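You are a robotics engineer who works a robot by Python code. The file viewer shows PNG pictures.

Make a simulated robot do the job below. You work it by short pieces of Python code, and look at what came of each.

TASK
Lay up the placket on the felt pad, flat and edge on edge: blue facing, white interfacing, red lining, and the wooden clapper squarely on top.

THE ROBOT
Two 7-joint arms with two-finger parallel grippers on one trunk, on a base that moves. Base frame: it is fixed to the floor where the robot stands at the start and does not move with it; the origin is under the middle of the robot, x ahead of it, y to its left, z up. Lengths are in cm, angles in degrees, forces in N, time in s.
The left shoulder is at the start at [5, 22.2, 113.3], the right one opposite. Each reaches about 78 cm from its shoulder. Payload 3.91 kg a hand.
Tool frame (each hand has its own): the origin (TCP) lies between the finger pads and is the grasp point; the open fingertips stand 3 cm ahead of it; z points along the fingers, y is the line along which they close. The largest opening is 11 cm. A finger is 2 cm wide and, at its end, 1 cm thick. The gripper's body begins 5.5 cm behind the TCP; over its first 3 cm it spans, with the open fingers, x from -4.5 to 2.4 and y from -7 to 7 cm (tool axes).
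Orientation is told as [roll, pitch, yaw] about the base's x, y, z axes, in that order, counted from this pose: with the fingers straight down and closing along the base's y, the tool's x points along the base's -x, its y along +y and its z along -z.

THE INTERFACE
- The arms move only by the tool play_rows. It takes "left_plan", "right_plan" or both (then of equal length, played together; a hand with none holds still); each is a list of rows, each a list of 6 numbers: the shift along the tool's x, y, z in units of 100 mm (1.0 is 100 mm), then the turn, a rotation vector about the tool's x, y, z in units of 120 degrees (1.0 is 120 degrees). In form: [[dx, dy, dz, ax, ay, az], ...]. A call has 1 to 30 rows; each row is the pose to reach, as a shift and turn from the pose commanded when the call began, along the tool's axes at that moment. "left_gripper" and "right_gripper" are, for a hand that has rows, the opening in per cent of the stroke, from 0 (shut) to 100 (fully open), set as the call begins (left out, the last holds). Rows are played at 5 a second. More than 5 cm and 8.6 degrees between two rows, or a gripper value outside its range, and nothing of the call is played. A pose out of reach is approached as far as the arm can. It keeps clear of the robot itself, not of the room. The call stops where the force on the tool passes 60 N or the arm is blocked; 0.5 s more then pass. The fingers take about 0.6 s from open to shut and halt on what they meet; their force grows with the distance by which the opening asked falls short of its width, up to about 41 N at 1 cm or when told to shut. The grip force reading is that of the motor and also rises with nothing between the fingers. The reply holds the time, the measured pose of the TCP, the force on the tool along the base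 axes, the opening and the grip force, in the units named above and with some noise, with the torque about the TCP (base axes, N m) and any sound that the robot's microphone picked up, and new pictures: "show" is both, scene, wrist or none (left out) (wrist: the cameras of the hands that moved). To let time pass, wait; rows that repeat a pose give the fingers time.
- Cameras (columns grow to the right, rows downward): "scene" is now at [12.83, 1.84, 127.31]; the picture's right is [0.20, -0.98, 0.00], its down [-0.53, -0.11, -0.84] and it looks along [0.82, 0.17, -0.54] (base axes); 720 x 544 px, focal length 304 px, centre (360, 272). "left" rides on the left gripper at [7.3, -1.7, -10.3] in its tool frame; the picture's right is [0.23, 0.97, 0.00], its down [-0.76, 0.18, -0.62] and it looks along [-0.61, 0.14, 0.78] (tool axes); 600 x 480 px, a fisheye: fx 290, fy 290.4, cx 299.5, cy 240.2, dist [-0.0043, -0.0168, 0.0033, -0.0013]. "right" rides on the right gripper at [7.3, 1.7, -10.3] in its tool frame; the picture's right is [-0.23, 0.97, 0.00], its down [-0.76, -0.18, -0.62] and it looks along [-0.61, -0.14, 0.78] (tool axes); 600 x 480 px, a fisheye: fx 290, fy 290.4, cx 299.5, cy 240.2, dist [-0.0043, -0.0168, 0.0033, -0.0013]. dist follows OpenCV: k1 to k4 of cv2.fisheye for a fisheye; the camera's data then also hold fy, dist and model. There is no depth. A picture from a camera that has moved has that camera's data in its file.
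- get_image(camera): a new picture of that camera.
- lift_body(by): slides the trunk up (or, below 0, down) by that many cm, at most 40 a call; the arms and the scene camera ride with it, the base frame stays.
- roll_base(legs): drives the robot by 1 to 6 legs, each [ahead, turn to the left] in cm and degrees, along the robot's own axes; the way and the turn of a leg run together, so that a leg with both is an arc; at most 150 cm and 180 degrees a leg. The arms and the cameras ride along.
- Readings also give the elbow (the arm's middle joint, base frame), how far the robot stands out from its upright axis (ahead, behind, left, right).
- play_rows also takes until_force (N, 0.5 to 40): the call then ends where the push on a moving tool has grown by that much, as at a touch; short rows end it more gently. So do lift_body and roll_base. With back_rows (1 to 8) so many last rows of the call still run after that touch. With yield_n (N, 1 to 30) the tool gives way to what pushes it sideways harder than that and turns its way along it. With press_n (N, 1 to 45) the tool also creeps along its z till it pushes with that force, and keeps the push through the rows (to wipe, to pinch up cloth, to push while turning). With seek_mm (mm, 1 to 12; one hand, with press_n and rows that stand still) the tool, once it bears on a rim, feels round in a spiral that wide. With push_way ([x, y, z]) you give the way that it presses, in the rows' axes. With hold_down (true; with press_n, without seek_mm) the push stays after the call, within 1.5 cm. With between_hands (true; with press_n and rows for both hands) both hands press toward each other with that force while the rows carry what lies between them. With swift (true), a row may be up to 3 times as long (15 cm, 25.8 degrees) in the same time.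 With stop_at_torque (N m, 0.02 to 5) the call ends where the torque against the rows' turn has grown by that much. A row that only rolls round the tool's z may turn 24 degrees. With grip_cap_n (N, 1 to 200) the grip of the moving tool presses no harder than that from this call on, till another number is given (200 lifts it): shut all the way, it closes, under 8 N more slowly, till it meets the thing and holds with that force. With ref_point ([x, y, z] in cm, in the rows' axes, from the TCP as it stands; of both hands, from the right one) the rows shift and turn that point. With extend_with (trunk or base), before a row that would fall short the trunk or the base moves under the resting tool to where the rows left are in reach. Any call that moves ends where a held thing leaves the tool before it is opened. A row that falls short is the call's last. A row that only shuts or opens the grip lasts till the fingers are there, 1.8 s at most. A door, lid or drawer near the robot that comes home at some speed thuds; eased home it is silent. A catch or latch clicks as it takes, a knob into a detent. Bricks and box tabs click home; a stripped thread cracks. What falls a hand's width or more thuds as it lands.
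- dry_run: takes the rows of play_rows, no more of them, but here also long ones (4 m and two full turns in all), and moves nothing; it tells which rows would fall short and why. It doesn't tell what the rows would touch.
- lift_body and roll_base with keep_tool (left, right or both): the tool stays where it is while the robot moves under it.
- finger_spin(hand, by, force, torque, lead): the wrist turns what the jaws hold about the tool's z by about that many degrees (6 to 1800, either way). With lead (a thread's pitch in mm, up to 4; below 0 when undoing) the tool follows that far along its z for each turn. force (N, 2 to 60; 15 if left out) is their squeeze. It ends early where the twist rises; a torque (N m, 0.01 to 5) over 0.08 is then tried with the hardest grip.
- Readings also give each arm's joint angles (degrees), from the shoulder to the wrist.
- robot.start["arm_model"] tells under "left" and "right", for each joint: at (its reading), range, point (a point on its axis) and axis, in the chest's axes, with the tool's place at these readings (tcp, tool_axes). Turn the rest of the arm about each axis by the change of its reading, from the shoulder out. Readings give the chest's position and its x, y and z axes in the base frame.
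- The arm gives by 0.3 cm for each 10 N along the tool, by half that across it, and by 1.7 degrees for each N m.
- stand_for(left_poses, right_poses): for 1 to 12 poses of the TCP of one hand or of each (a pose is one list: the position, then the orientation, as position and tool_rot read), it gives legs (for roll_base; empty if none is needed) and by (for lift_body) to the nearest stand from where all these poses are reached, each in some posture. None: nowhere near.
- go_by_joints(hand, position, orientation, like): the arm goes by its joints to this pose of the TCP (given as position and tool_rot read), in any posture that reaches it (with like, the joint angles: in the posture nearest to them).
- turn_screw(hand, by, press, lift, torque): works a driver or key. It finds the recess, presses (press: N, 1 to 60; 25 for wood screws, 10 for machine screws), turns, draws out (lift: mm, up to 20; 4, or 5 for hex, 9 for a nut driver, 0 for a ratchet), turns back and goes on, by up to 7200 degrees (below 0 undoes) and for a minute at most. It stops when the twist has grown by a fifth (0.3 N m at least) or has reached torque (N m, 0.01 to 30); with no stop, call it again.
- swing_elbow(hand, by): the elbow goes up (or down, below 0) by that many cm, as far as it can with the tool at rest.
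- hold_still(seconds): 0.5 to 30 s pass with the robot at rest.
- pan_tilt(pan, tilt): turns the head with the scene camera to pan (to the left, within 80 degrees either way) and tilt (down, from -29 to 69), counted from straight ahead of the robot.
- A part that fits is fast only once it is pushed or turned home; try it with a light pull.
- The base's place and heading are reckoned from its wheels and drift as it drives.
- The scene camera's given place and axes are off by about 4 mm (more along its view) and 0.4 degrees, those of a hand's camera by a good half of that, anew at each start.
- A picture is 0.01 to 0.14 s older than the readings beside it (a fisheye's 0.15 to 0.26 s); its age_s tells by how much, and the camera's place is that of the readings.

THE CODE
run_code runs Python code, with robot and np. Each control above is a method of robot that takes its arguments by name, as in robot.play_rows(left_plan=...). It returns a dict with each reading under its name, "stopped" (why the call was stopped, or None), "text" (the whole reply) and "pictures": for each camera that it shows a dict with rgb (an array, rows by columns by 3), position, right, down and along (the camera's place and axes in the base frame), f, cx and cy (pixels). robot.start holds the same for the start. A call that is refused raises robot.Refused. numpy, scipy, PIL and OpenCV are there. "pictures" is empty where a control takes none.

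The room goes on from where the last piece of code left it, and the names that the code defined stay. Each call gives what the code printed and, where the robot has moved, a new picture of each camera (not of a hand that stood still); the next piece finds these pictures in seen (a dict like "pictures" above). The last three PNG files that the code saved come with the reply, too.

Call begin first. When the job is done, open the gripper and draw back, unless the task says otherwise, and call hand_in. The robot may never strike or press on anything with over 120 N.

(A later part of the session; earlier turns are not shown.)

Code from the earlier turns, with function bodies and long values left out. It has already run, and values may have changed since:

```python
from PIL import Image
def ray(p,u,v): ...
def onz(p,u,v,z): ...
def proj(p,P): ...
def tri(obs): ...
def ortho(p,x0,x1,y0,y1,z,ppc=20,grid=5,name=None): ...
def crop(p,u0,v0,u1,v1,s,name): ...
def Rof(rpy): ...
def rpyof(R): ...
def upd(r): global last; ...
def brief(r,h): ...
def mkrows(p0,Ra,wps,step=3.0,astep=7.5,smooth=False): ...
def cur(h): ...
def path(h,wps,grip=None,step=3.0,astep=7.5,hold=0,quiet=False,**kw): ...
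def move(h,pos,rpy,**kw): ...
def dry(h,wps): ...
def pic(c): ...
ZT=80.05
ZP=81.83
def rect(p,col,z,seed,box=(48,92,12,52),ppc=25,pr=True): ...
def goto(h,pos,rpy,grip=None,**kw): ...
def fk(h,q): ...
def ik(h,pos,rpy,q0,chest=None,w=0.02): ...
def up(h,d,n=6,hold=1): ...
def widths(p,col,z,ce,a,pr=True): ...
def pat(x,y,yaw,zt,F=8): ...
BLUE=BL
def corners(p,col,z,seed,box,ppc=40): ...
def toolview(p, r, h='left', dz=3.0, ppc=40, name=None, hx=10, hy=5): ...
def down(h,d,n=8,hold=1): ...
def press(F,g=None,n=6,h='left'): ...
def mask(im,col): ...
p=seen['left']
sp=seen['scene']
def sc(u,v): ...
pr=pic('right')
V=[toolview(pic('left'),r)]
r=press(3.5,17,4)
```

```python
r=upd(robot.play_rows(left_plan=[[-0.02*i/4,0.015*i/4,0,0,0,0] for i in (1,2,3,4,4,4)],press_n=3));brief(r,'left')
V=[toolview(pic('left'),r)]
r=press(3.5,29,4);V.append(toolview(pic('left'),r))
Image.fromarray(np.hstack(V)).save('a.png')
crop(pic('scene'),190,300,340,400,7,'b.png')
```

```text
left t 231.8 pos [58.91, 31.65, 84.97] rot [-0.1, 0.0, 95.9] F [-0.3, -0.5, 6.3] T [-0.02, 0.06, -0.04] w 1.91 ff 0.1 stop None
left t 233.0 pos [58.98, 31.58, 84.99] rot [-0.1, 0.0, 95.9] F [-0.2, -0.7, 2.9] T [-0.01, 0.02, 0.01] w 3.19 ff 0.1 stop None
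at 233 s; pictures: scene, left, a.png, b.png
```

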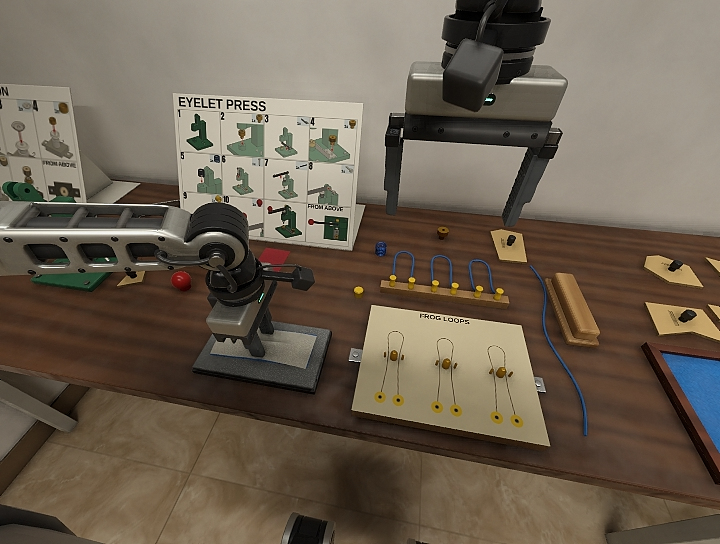

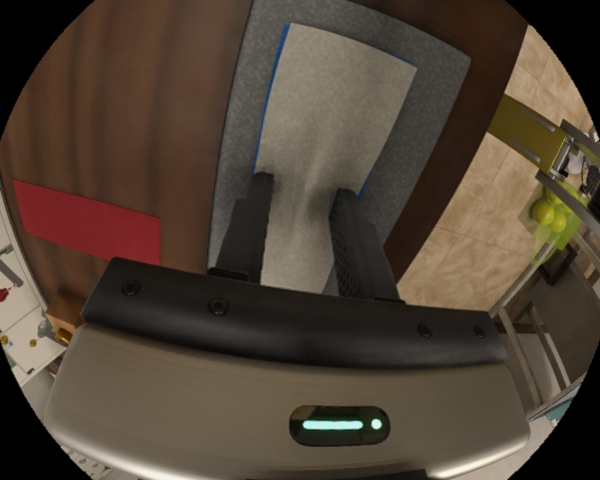

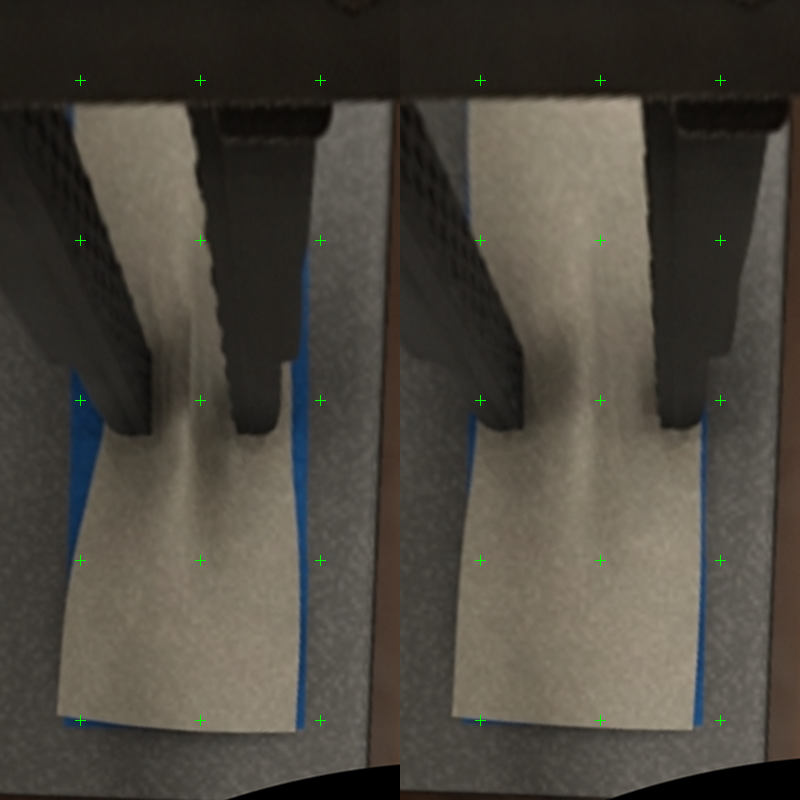

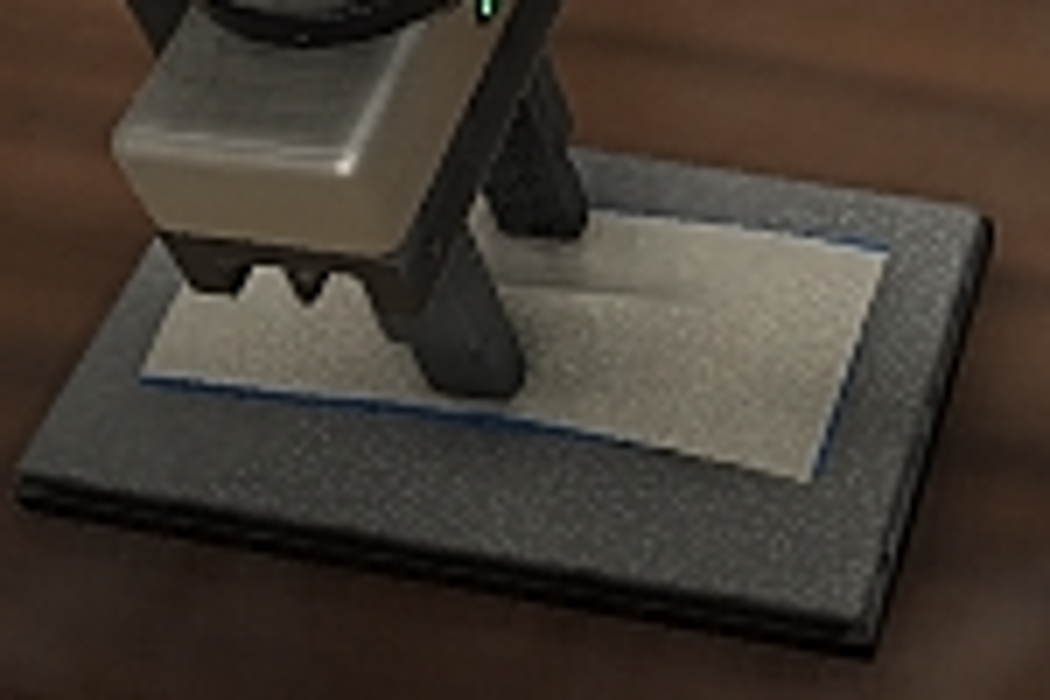

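```python
r=upd(robot.play_rows(left_plan=[[0,-0.005*i/3,0,0,0,-0.8/120*i/3] for i in (1,2,3,3,3)],press_n=3));brief(r,'left')
V=[toolview(pic('left'),r)]
r=press(3,33,4);V.append(toolview(pic('left'),r))
r=up('left',3)
r=upd(robot.play_rows(left_plan=[[0]*6]*3,left_gripper=80))
V.append(toolview(pic('left'),r,dz=r['left_position'][2]-82))
Image.fromarray(np.hstack(V)).save('a.png')
```

```text
left t 234.2 pos [58.98, 31.59, 84.99] rot [-0.3, 0.1, 96.4] F [0.1, -0.6, 2.6] T [0.0, 0.02, 0.0] w 3.19 ff 0.1 stop None
left t 235.4 pos [58.99, 31.6, 84.99] rot [-0.1, 0.0, 97.0] F [0.8, -0.2, 3.0] T [-0.01, 0.01, -0.02] w 3.6 ff 0.1 stop None
left t 237.1 pos [58.91, 31.74, 87.87] rot [0.0, 0.0, 97.0] F [-1.1, -0.6, 0.3] T [-0.04, 0.0, 0.0] w 3.6 ff 0.0 stop None
at 238 s; pictures: scene, left, a.png
```

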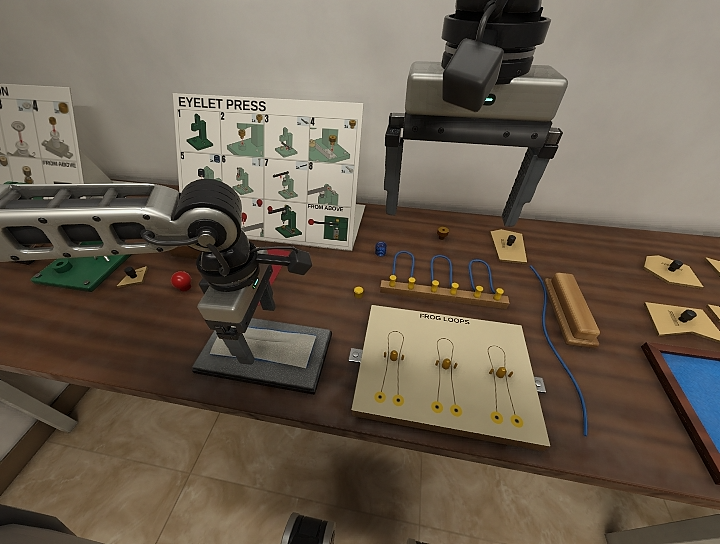

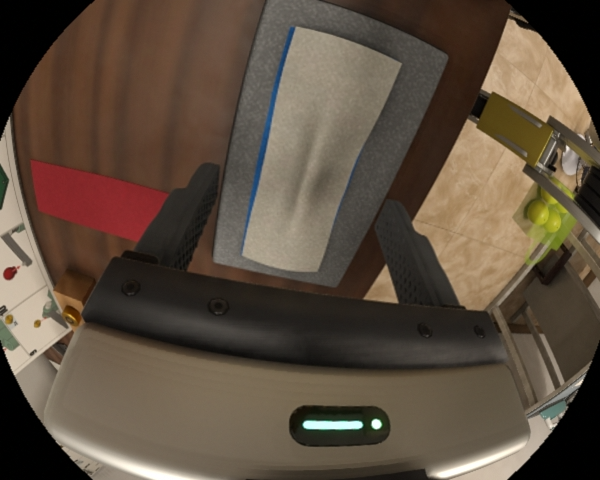

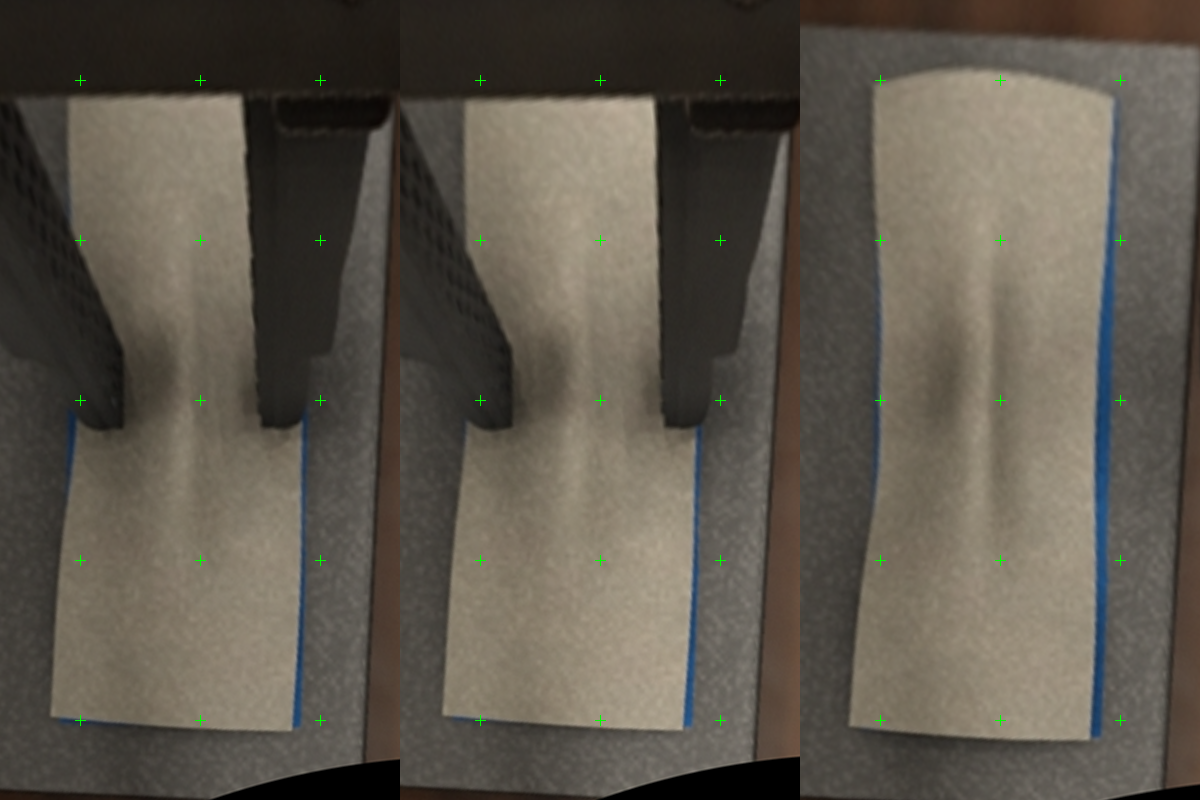

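```python
for s in [0,-2.2,2.2]:
    pat(58.6-0.1*s,31.5+s,95.8,85.0,F=9)
def inspect(cols,z,name='a.png'):
    r=goto('left',[58.35,31.35,92],[0,0,93.8],grip=100)
    G=pic('left')
    out=[rect(G,c,z,(58.7,31.4)) for c in cols]
    ortho(G,51,66,20,43,z,50,0,name)
    return G,out
G,o=inspect(['white'],ZP+.2); widths(G,'white',ZP+.2,BLUE[0],BLUE[3]);
```

```text
left t 241.9 pos [58.46, 31.35, 84.96] rot [0.2, 0.0, 95.6] F [-0.9, 1.1, 10.9] T [0.05, 0.02, 0.01] w 0.03 ff 31.5 stop None
left t 243.1 pos [58.46, 31.42, 86.48] rot [0.3, 0.0, 95.7] F [-0.7, -0.4, -0.4] T [0.01, 0.02, 0.06] w 0.03 ff 32.0 stop None
left t 246.5 pos [58.96, 29.1, 84.96] rot [0.1, 0.4, 95.7] F [-1.8, 1.2, 9.4] T [0.06, 0.02, 0.04] w 0.03 ff 31.9 stop None
left t 247.7 pos [58.94, 29.07, 86.38] rot [0.2, 0.5, 95.7] F [0.6, 0.4, 0.9] T [0.0, -0.04, -0.01] w 0.03 ff 31.6 stop None
left t 251.5 pos [58.41, 33.62, 84.89] rot [-0.3, -0.1, 95.8] F [-1.3, 0.9, 7.9] T [0.08, 0.05, 0.02] w 0.03 ff 31.3 stop None
left t 252.7 pos [58.42, 33.69, 86.54] rot [-0.3, 0.0, 95.8] F [0.1, 0.5, 0.3] T [0.02, 0.0, 0.02] w 0.03 ff 31.6 stop None
left t 255.0 pos [58.34, 31.43, 92.05] rot [0.2, 0.1, 93.5] F [0.0, 0.5, 0.0] T [-0.02, -0.01, -0.03] w 10.97 ff 0.0 stop None
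white c [59.44 31.25] L 18.98 W 7.70 ang 94.32
 s [-7.  -5.3 -3.5 -1.8 -0.   1.7  3.5  5.2  7. ] 
 near [-3.31 -3.26 -3.21 -3.14 -3.11 -3.09 -3.17 -3.19 -3.19] 
 far [4.37 4.39 4.44 4.49 4.49 4.49 4.49 4.49 4.49] 
 w [7.68 7.65 7.65 7.63 7.6  7.58 7.66 7.68 7.68]
at 255 s; pictures: scene, left, a.png
```

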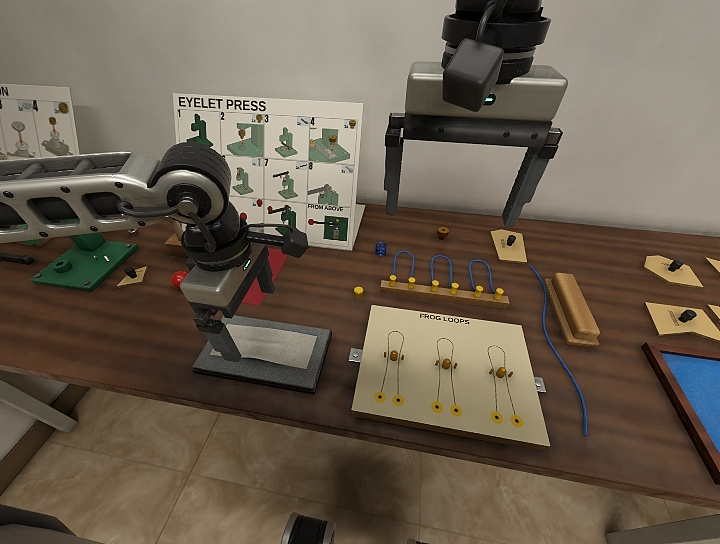

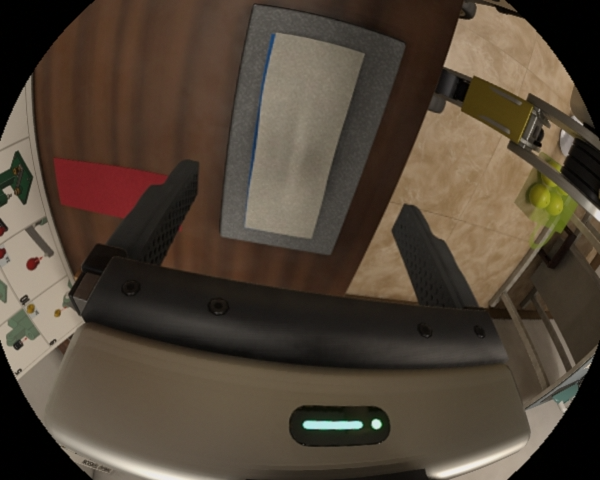

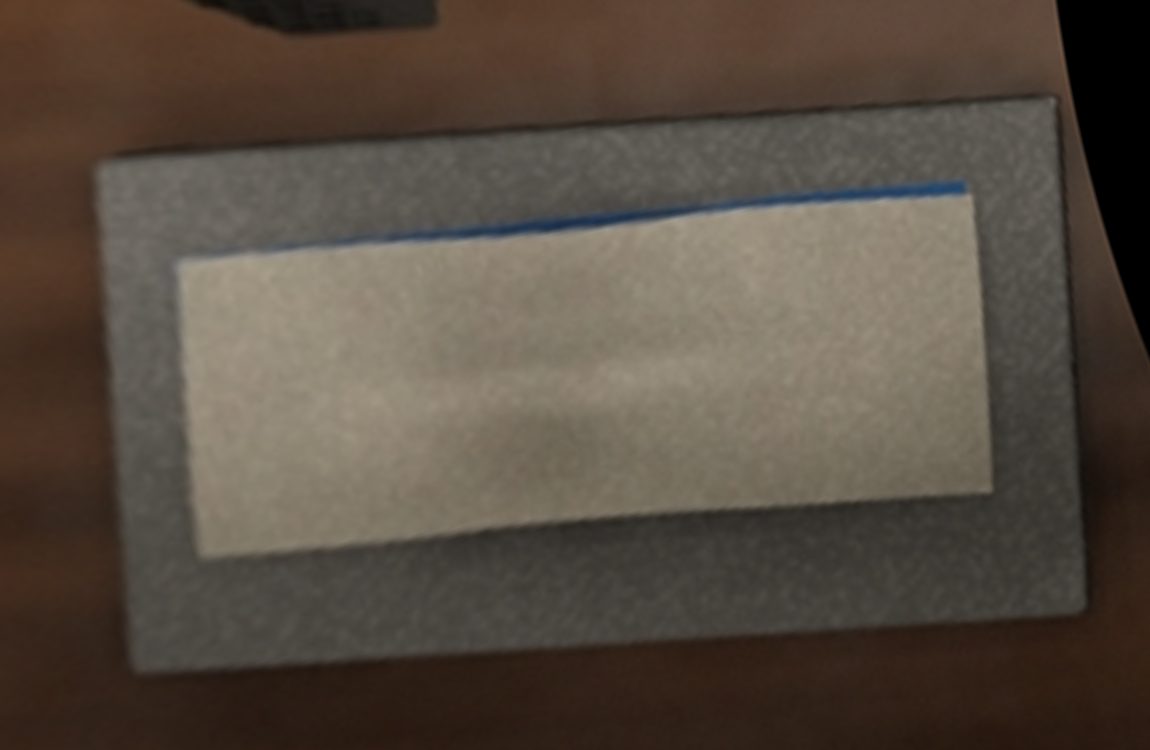

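```python
r=move('left',[58.95,27.8,86.5],[0,0,95.7],grip=28,step=1.5,hold=2)
r=down('left',r['left_position'][2]-85.2,n=6)
r=press(3,n=7);V=[toolview(pic('left'),r)]
r=upd(robot.play_rows(left_plan=[[-0.008*i/3,-0.018*i/3,0,0,0,-0.5/120*i/3] for i in (1,2,3,3,3)],press_n=3));brief(r,'left')
V.append(toolview(pic('left'),r))
Image.fromarray(np.hstack(V)).save('a.png')
crop(pic('scene'),190,300,340,400,7,'b.png')
```

```text
left t 256.5 pos [59.02, 27.89, 86.32] rot [-0.1, -0.2, 95.8] F [0.3, -0.4, 0.8] T [0.0, -0.04, 0.04] w 3.09 ff 0.1 stop None
left t 258.0 pos [59.03, 27.77, 85.37] rot [-0.1, -0.1, 95.7] F [-0.7, 0.1, 0.6] T [0.03, -0.01, -0.02] w 3.09 ff 0.1 stop None
left t 259.6 pos [58.98, 27.77, 85.16] rot [-0.4, -0.1, 95.7] F [0.5, 0.3, 2.5] T [0.04, -0.05, -0.02] w 3.09 ff 0.1 stop None
left t 260.8 pos [59.02, 27.76, 85.16] rot [-0.5, -0.2, 96.3] F [-1.7, 0.2, 2.3] T [0.01, -0.02, 0.01] w 3.04 ff 0.1 stop None
at 261 s; pictures: scene, left, a.png, b.png
```

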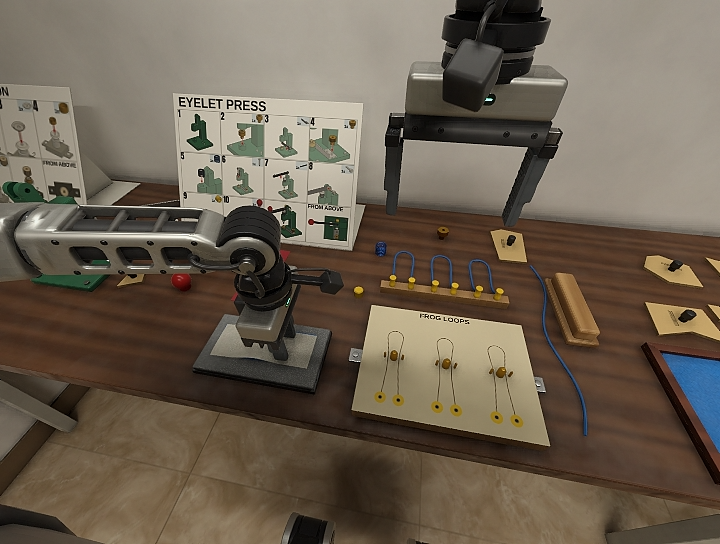

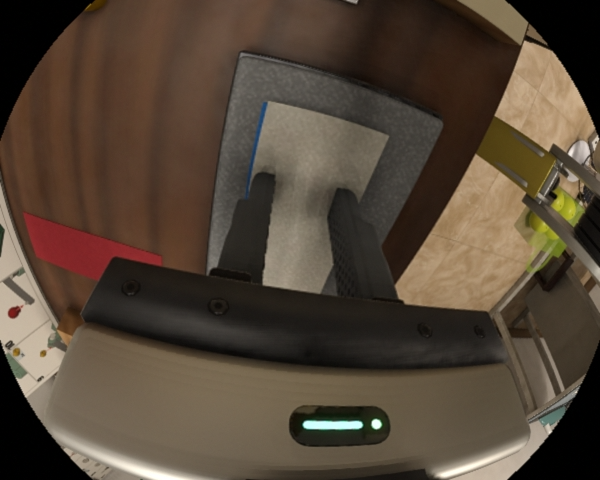

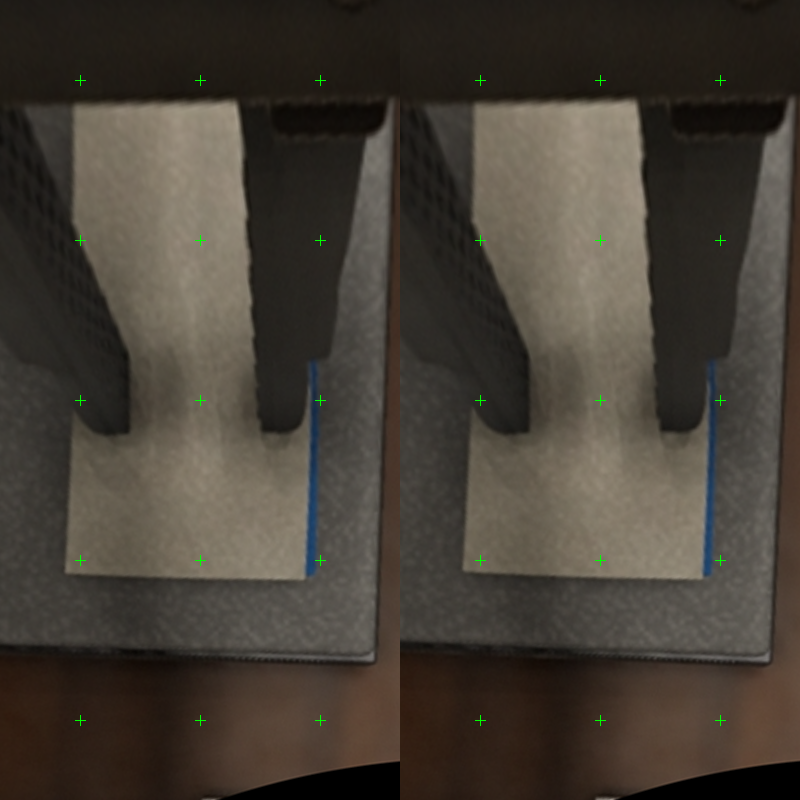

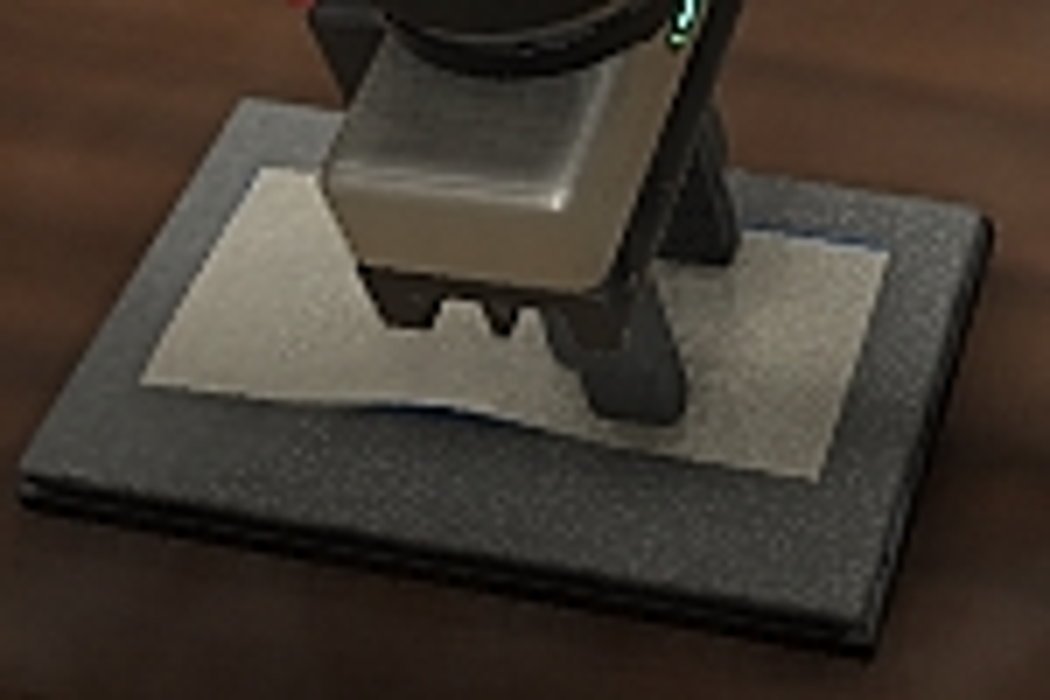

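```python
r=upd(robot.play_rows(left_plan=[[-0.008*i/3,-0.016*i/3,0,0,0,0] for i in (1,2,3,3,3)],press_n=2.5));brief(r,'left')
V=[toolview(pic('left'),r)]
r=up('left',1.8,n=6)
r=move('left',[58.7,31.7,86.5],[0,0,95.7],grip=37,step=1.5,hold=2)
r=down('left',r['left_position'][2]-85.2,n=6)
r=press(10,n=8);V.append(toolview(pic('left'),r))
r=up('left',2,n=6)
Image.fromarray(np.hstack(V)).save('b.png')
G,o=inspect([],ZP+.2)
crop(pic('scene'),190,300,340,400,7,'c.png')
```

```text
left t 262.0 pos [59.17, 27.78, 85.08] rot [-0.5, -0.1, 96.2] F [-2.2, -0.8, 2.8] T [0.02, -0.02, -0.01] w 3.04 ff 0.1 stop None
left t 263.6 pos [59.37, 27.94, 86.91] rot [-0.5, -0.1, 96.3] F [-0.1, -0.2, -0.3] T [0.01, -0.02, 0.0] w 3.07 ff 0.1 stop None
left t 264.7 pos [58.45, 31.72, 86.5] rot [0.0, 0.0, 95.8] F [0.6, 0.2, -0.4] T [0.06, -0.02, 0.04] w 4.08 ff 0.1 stop None
left t 266.2 pos [58.72, 31.77, 85.25] rot [0.0, -0.1, 95.8] F [-0.3, 0.0, -0.6] T [0.0, 0.01, 0.0] w 4.08 ff 0.1 stop None
left t 268.0 pos [58.78, 31.72, 84.97] rot [-0.1, -0.1, 95.8] F [-1.8, 1.4, 10.4] T [0.03, 0.06, 0.0] w 4.08 ff 0.1 stop None
left t 269.6 pos [58.66, 31.56, 86.61] rot [0.0, -0.1, 95.8] F [0.1, 0.1, -0.6] T [0.03, -0.02, -0.03] w 4.08 ff 0.0 stop None
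left t 271.9 pos [58.33, 31.37, 91.89] rot [-0.1, 0.0, 94.0] F [0.4, 0.6, 0.4] T [0.01, 0.0, -0.02] w 10.96 ff 0.0 stop None
at 272 s; pictures: scene, left, b.png, a.png, c.png
```

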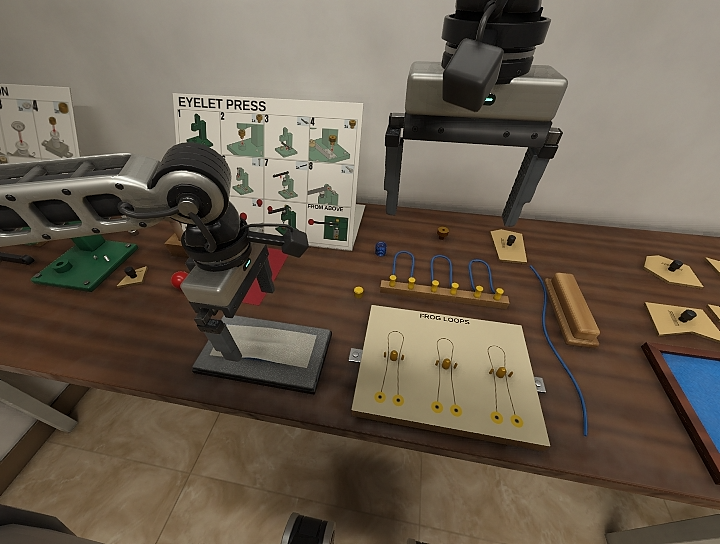

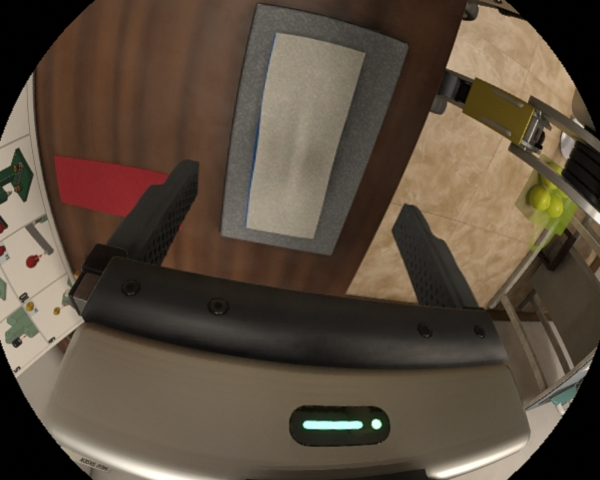

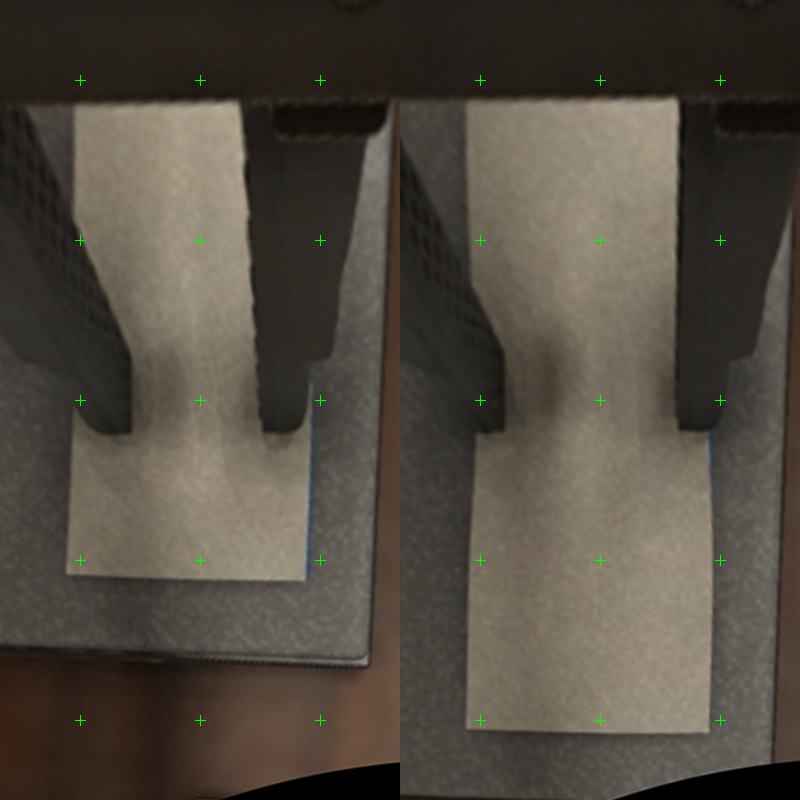

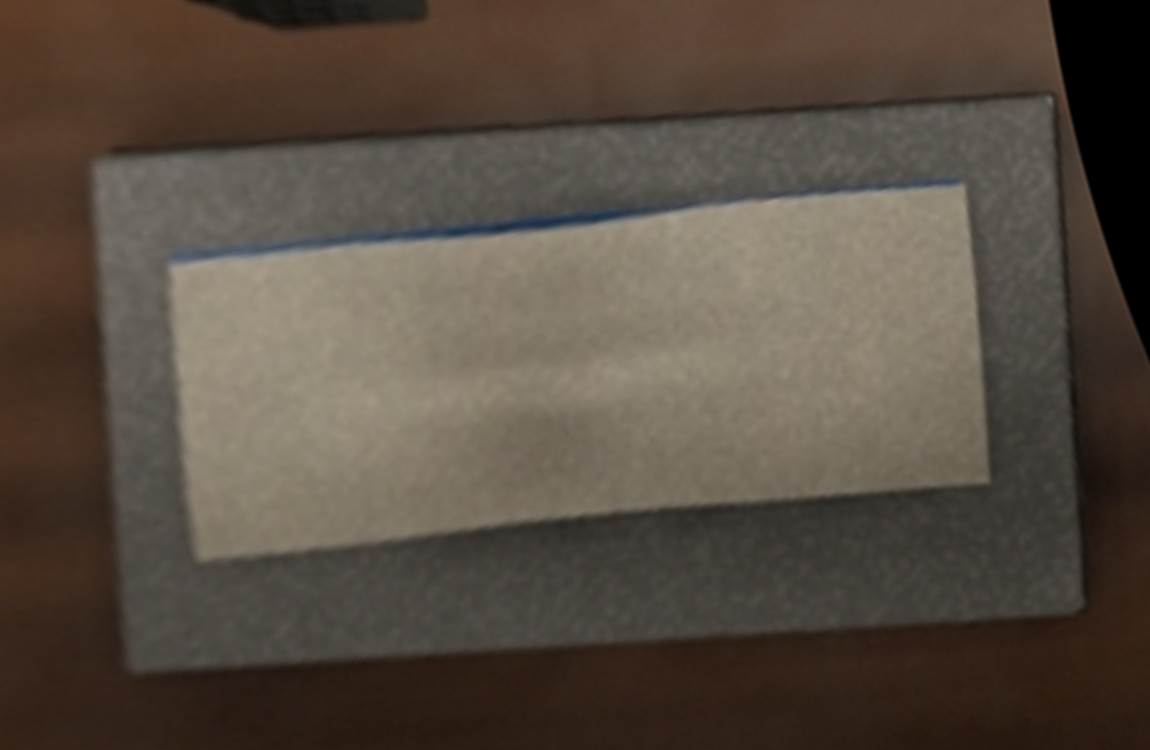

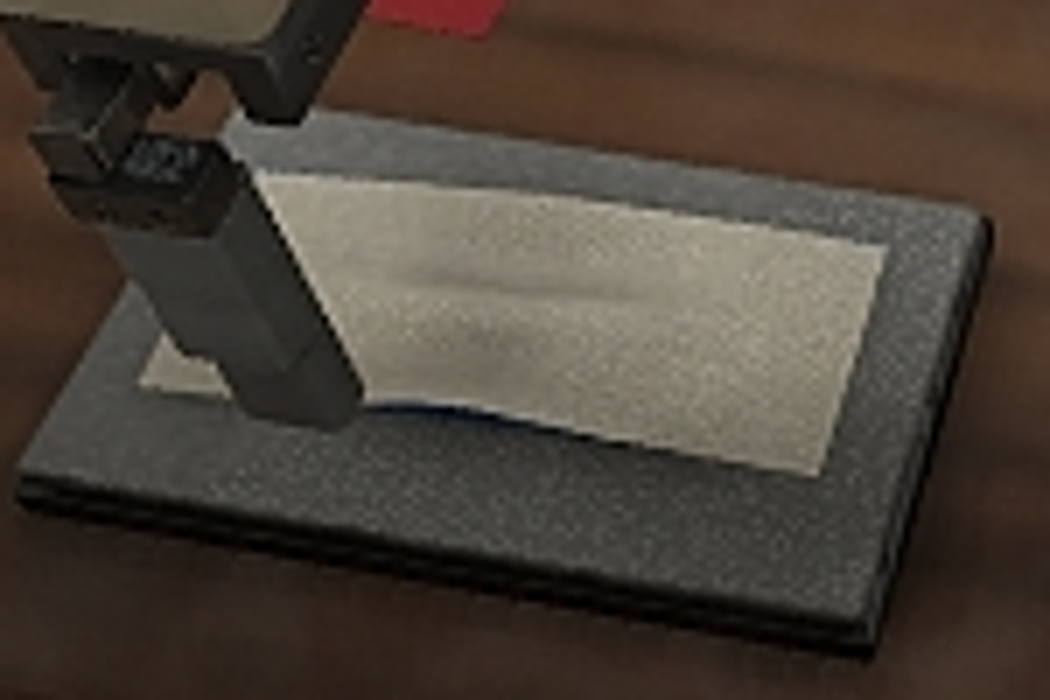

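```python
r=move('left',[56.9,31.7,87.5],[0,0,95.7],grip=0,step=1.5,hold=2)
pat(56.85,31.7,95.7,85.0,F=10)
pat(60.35,32.0,95.7,85.0,F=10)
r=goto('left',[58.35,28,92],[0,0,93.8],grip=100)
G=pic('left');ortho(G,51,66,20,43,ZP+.2,50,0,'a.png')
r=path('left',[([62,35,94],[0,0,80]),([73,40.3,94],[0,0,1.6])],step=3,astep=7,hold=1,grip=70)
crop(pic('scene'),190,300,340,400,7,'c.png')
```

```text
left t 273.3 pos [56.78, 31.73, 87.57] rot [0.0, 0.0, 95.6] F [-0.2, 1.1, -0.7] T [0.02, 0.01, 0.02] w 0.01 ff 32.1 stop None
left t 277.0 pos [56.88, 31.61, 85.05] rot [-0.1, -0.1, 95.6] F [-0.6, 0.5, 7.2] T [0.03, -0.03, 0.0] w 0.01 ff 32.2 stop None
left t 278.1 pos [56.94, 31.55, 86.54] rot [-0.1, 0.0, 95.6] F [-0.3, 0.5, -0.6] T [0.01, -0.01, 0.03] w 0.01 ff 31.9 stop None
left t 281.9 pos [60.38, 31.92, 84.93] rot [0.1, 0.1, 95.8] F [-1.1, 0.6, 9.7] T [-0.04, 0.05, 0.0] w 0.01 ff 31.8 stop None
left t 283.2 pos [60.5, 32.22, 86.34] rot [0.2, 0.0, 95.9] F [0.2, 0.1, 0.8] T [-0.01, -0.02, 0.01] w 0.01 ff 31.7 stop None
left t 285.7 pos [58.44, 27.97, 91.94] rot [0.3, 0.1, 93.8] F [-0.9, -0.2, -0.8] T [-0.01, 0.02, 0.04] w 10.98 ff 0.0 stop None
left t 289.1 pos [72.95, 40.27, 94.06] rot [-0.2, -0.1, 1.3] F [0.9, 0.2, 0.0] T [0.02, -0.03, 0.02] w 7.69 ff 0.1 stop None
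at 289 s; pictures: scene, left, a.png, c.png
```

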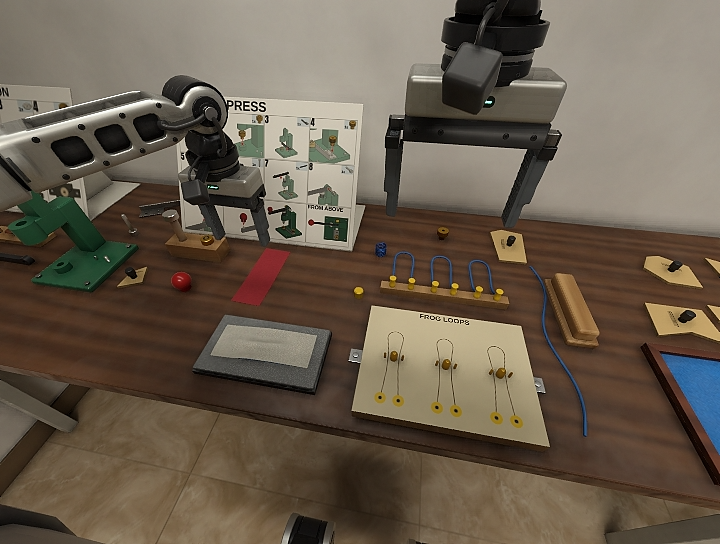

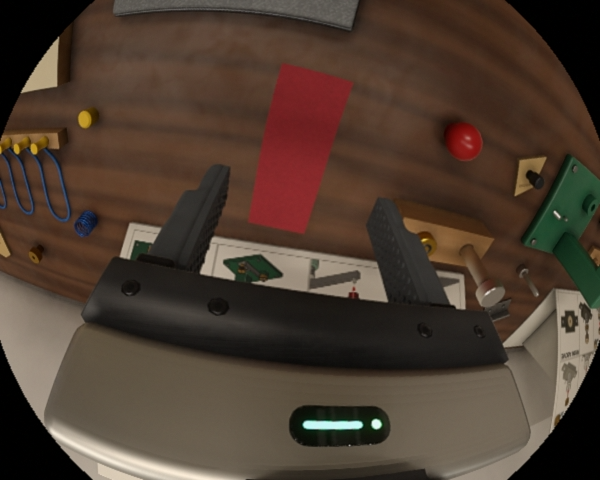

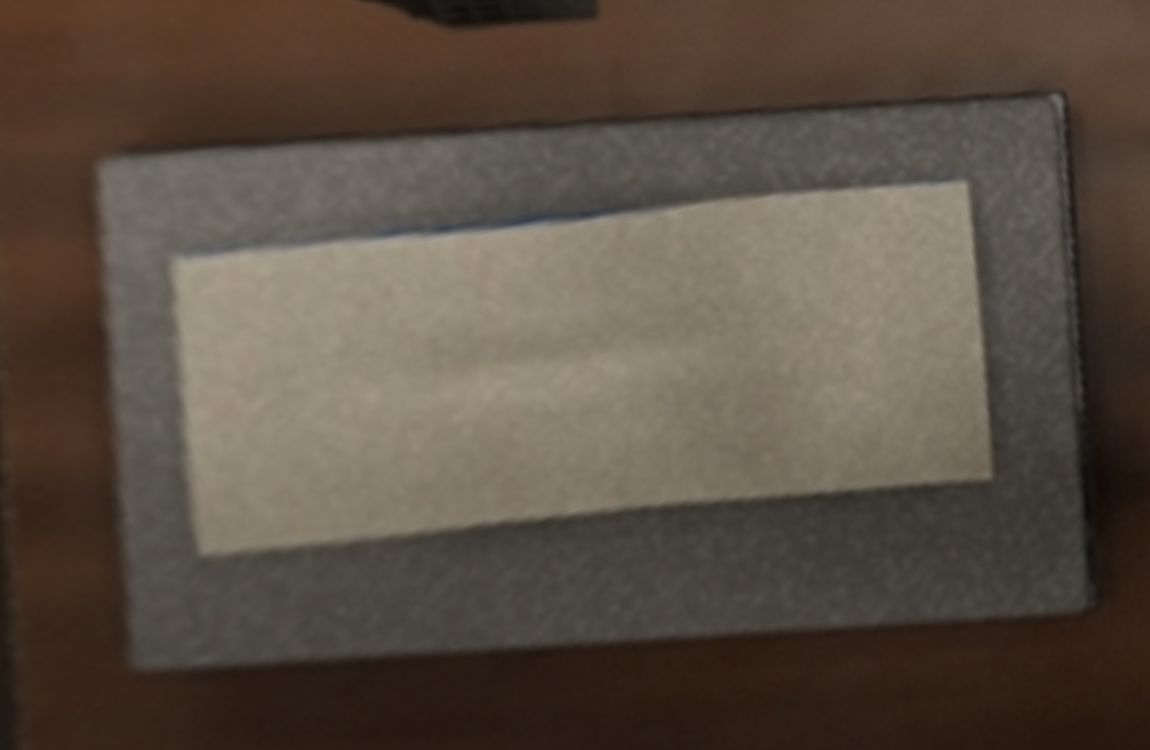

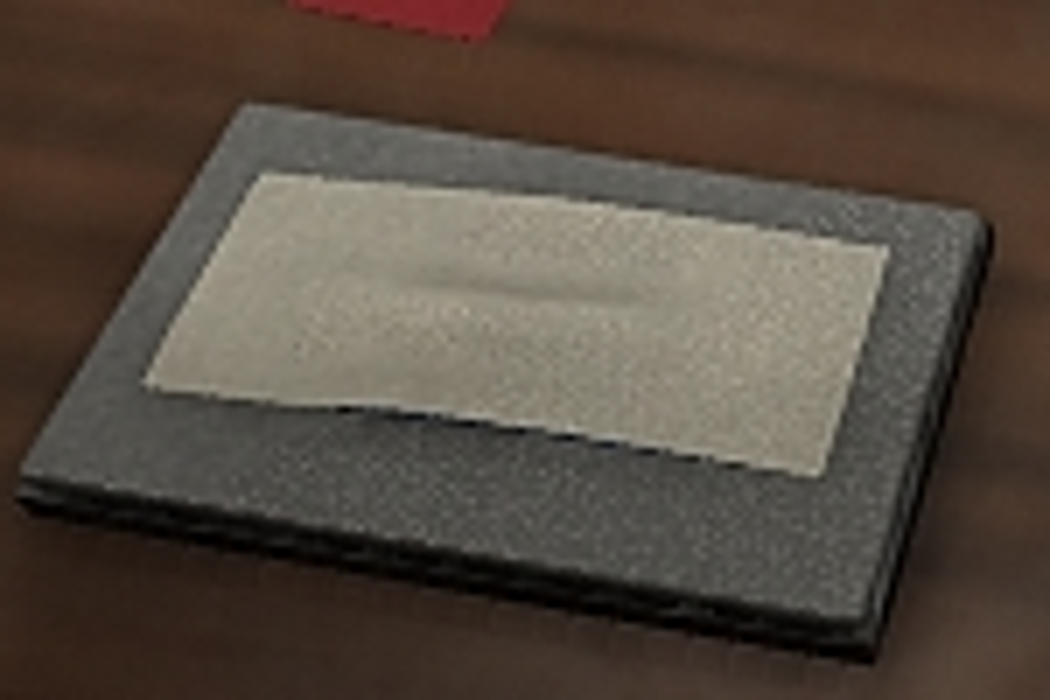

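```python
r=goto('left',[75.25,40.3,86],[0,0,1.55],grip=70)
RD=rect(pic('left'),'red',ZT+.1,(70,40))
r=move('left',[RD[0][0]-0.1,RD[0][1]-0.08,83.8],[0.1,0,RD[3]],grip=30,step=0.5,hold=2)
r=down('left',r['left_position'][2]-83.25,n=4,hold=0)
r=press(8,n=8);V=[toolview(pic('left'),r)]
Image.fromarray(np.hstack(V)).save('a.png')
```

```text
left t 290.3 pos [75.24, 40.29, 86.03] rot [-0.1, 0.1, 1.5] F [-0.3, 0.0, 0.1] T [-0.02, 0.02, 0.0] w 7.69 ff 0.1 stop None
red c [75.35 40.46] L 16.17 W 6.01 ang 1.59
left t 291.7 pos [75.28, 40.46, 83.75] rot [0.1, 0.0, 1.5] F [0.1, 0.2, -0.2] T [-0.01, 0.03, 0.02] w 3.32 ff 0.0 stop None
left t 292.7 pos [75.18, 40.53, 83.07] rot [0.1, 0.0, 1.5] F [0.2, 1.2, -0.5] T [0.02, -0.05, 0.0] w 3.32 ff 0.1 stop None
left t 294.6 pos [75.22, 40.53, 83.02] rot [-0.1, -0.1, 1.5] F [-2.4, -0.2, 9.2] T [0.01, 0.08, -0.01] w 3.32 ff 0.0 stop None
at 295 s; pictures: scene, left, a.png
```

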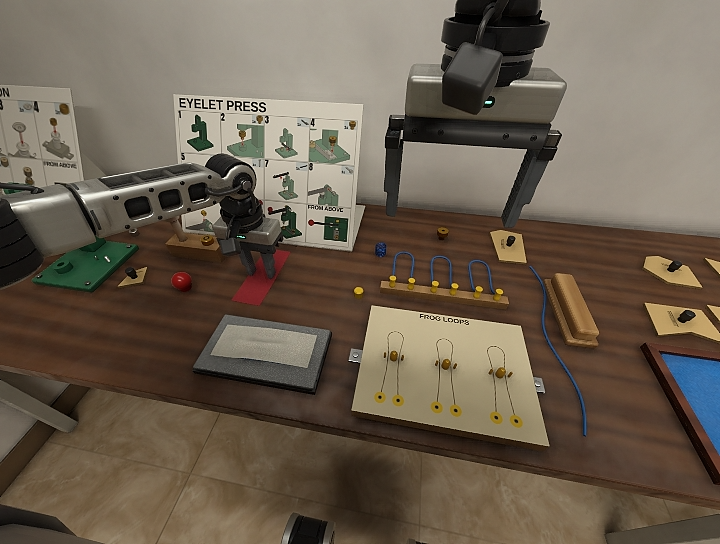

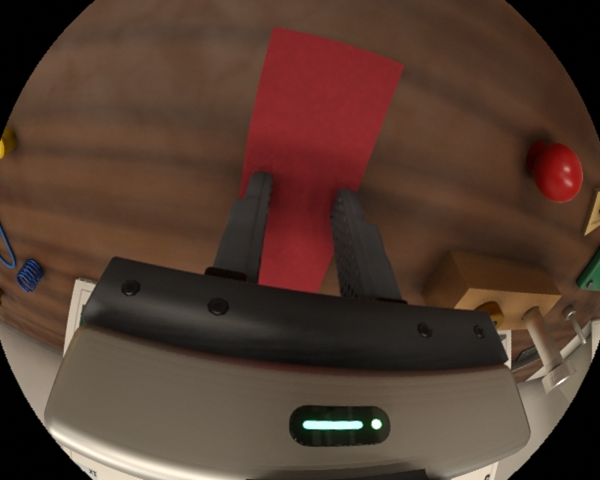

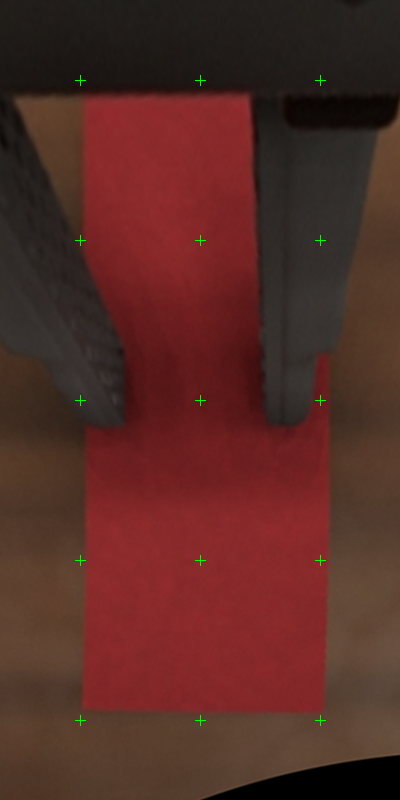

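```python
r=up('left',0.8,n=4,hold=0)
r=upd(robot.play_rows(left_plan=[[-0.005,-0.014,0,0,0,0],[-0.01,-0.028,0,0,0,0],[-0.01,-0.028,0,0,0,0]]));brief(r,'left')
r=down('left',r['left_position'][2]-83.25,n=4,hold=0)
r=press(8,n=8);V=[toolview(pic('left'),r)]
Image.fromarray(np.hstack(V)).save('a.png')
```

```text
left t 295.7 pos [75.3, 40.57, 83.33] rot [0.1, 0.0, 1.6] F [0.0, -0.4, -0.7] T [-0.03, 0.02, -0.02] w 3.32 ff 0.1 stop None
left t 296.4 pos [75.31, 40.42, 83.38] rot [0.1, 0.0, 1.6] F [-0.2, 0.0, 0.6] T [-0.01, 0.04, -0.01] w 3.32 ff 0.1 stop None
left t 297.5 pos [75.33, 40.26, 83.25] rot [0.1, 0.0, 1.6] F [-0.3, -0.6, -0.3] T [0.03, 0.02, 0.03] w 3.32 ff 0.0 stop None
left t 299.3 pos [75.38, 40.29, 83.13] rot [0.0, 0.0, 1.6] F [-1.9, 0.8, 7.5] T [0.01, 0.04, 0.02] w 3.32 ff 0.1 stop None
at 299 s; pictures: scene, a.png
```

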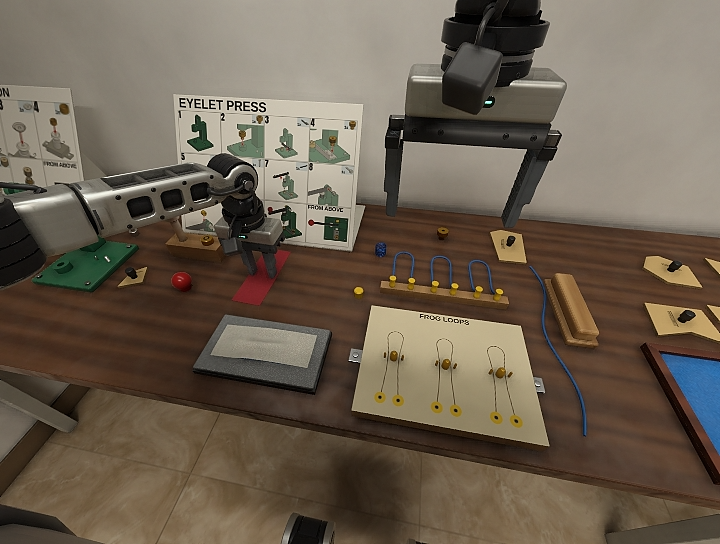

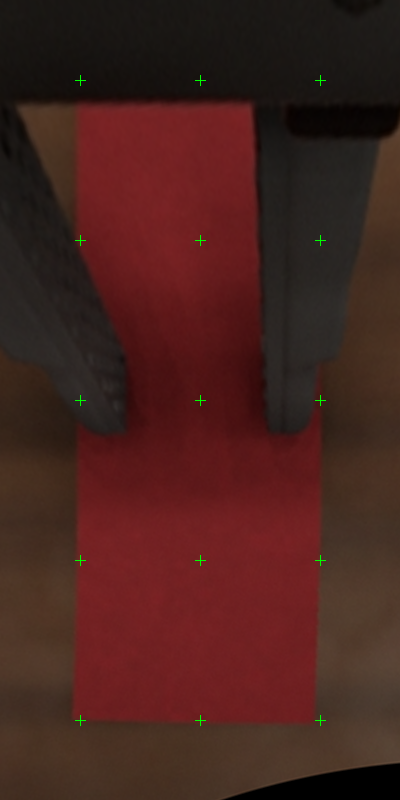

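```python
r=press(8,0,6);V=[toolview(pic('left'),r)]
if r['left_grip_width']<0.35:
    r=up('left',3,n=6,hold=1)
    V.append(toolview(pic('left'),r,dz=3.5))
    r=up('left',5,n=6,hold=1)
    V.append(toolview(pic('left'),r,dz=3.5))
Image.fromarray(np.hstack(V)).save('a.png')
crop(pic('scene'),200,200,330,330,6,'b.png')
```

```text
left t 301.5 pos [75.44, 40.24, 83.03] rot [0.0, -0.2, 1.9] F [0.6, 0.0, 9.1] T [-0.03, 0.01, 0.01] w 0.21 ff 40.6 stop None
left t 303.1 pos [75.17, 40.31, 85.7] rot [0.1, -0.1, 1.9] F [0.9, 0.5, -0.3] T [0.0, -0.01, 0.0] w 0.21 ff 41.5 stop None
left t 304.9 pos [75.38, 40.25, 90.89] rot [0.1, -0.1, 1.9] F [-0.4, 0.3, 0.5] T [-0.04, 0.04, -0.02] w 0.21 ff 41.6 stop None
at 305 s; pictures: scene, left, a.png, b.png
```

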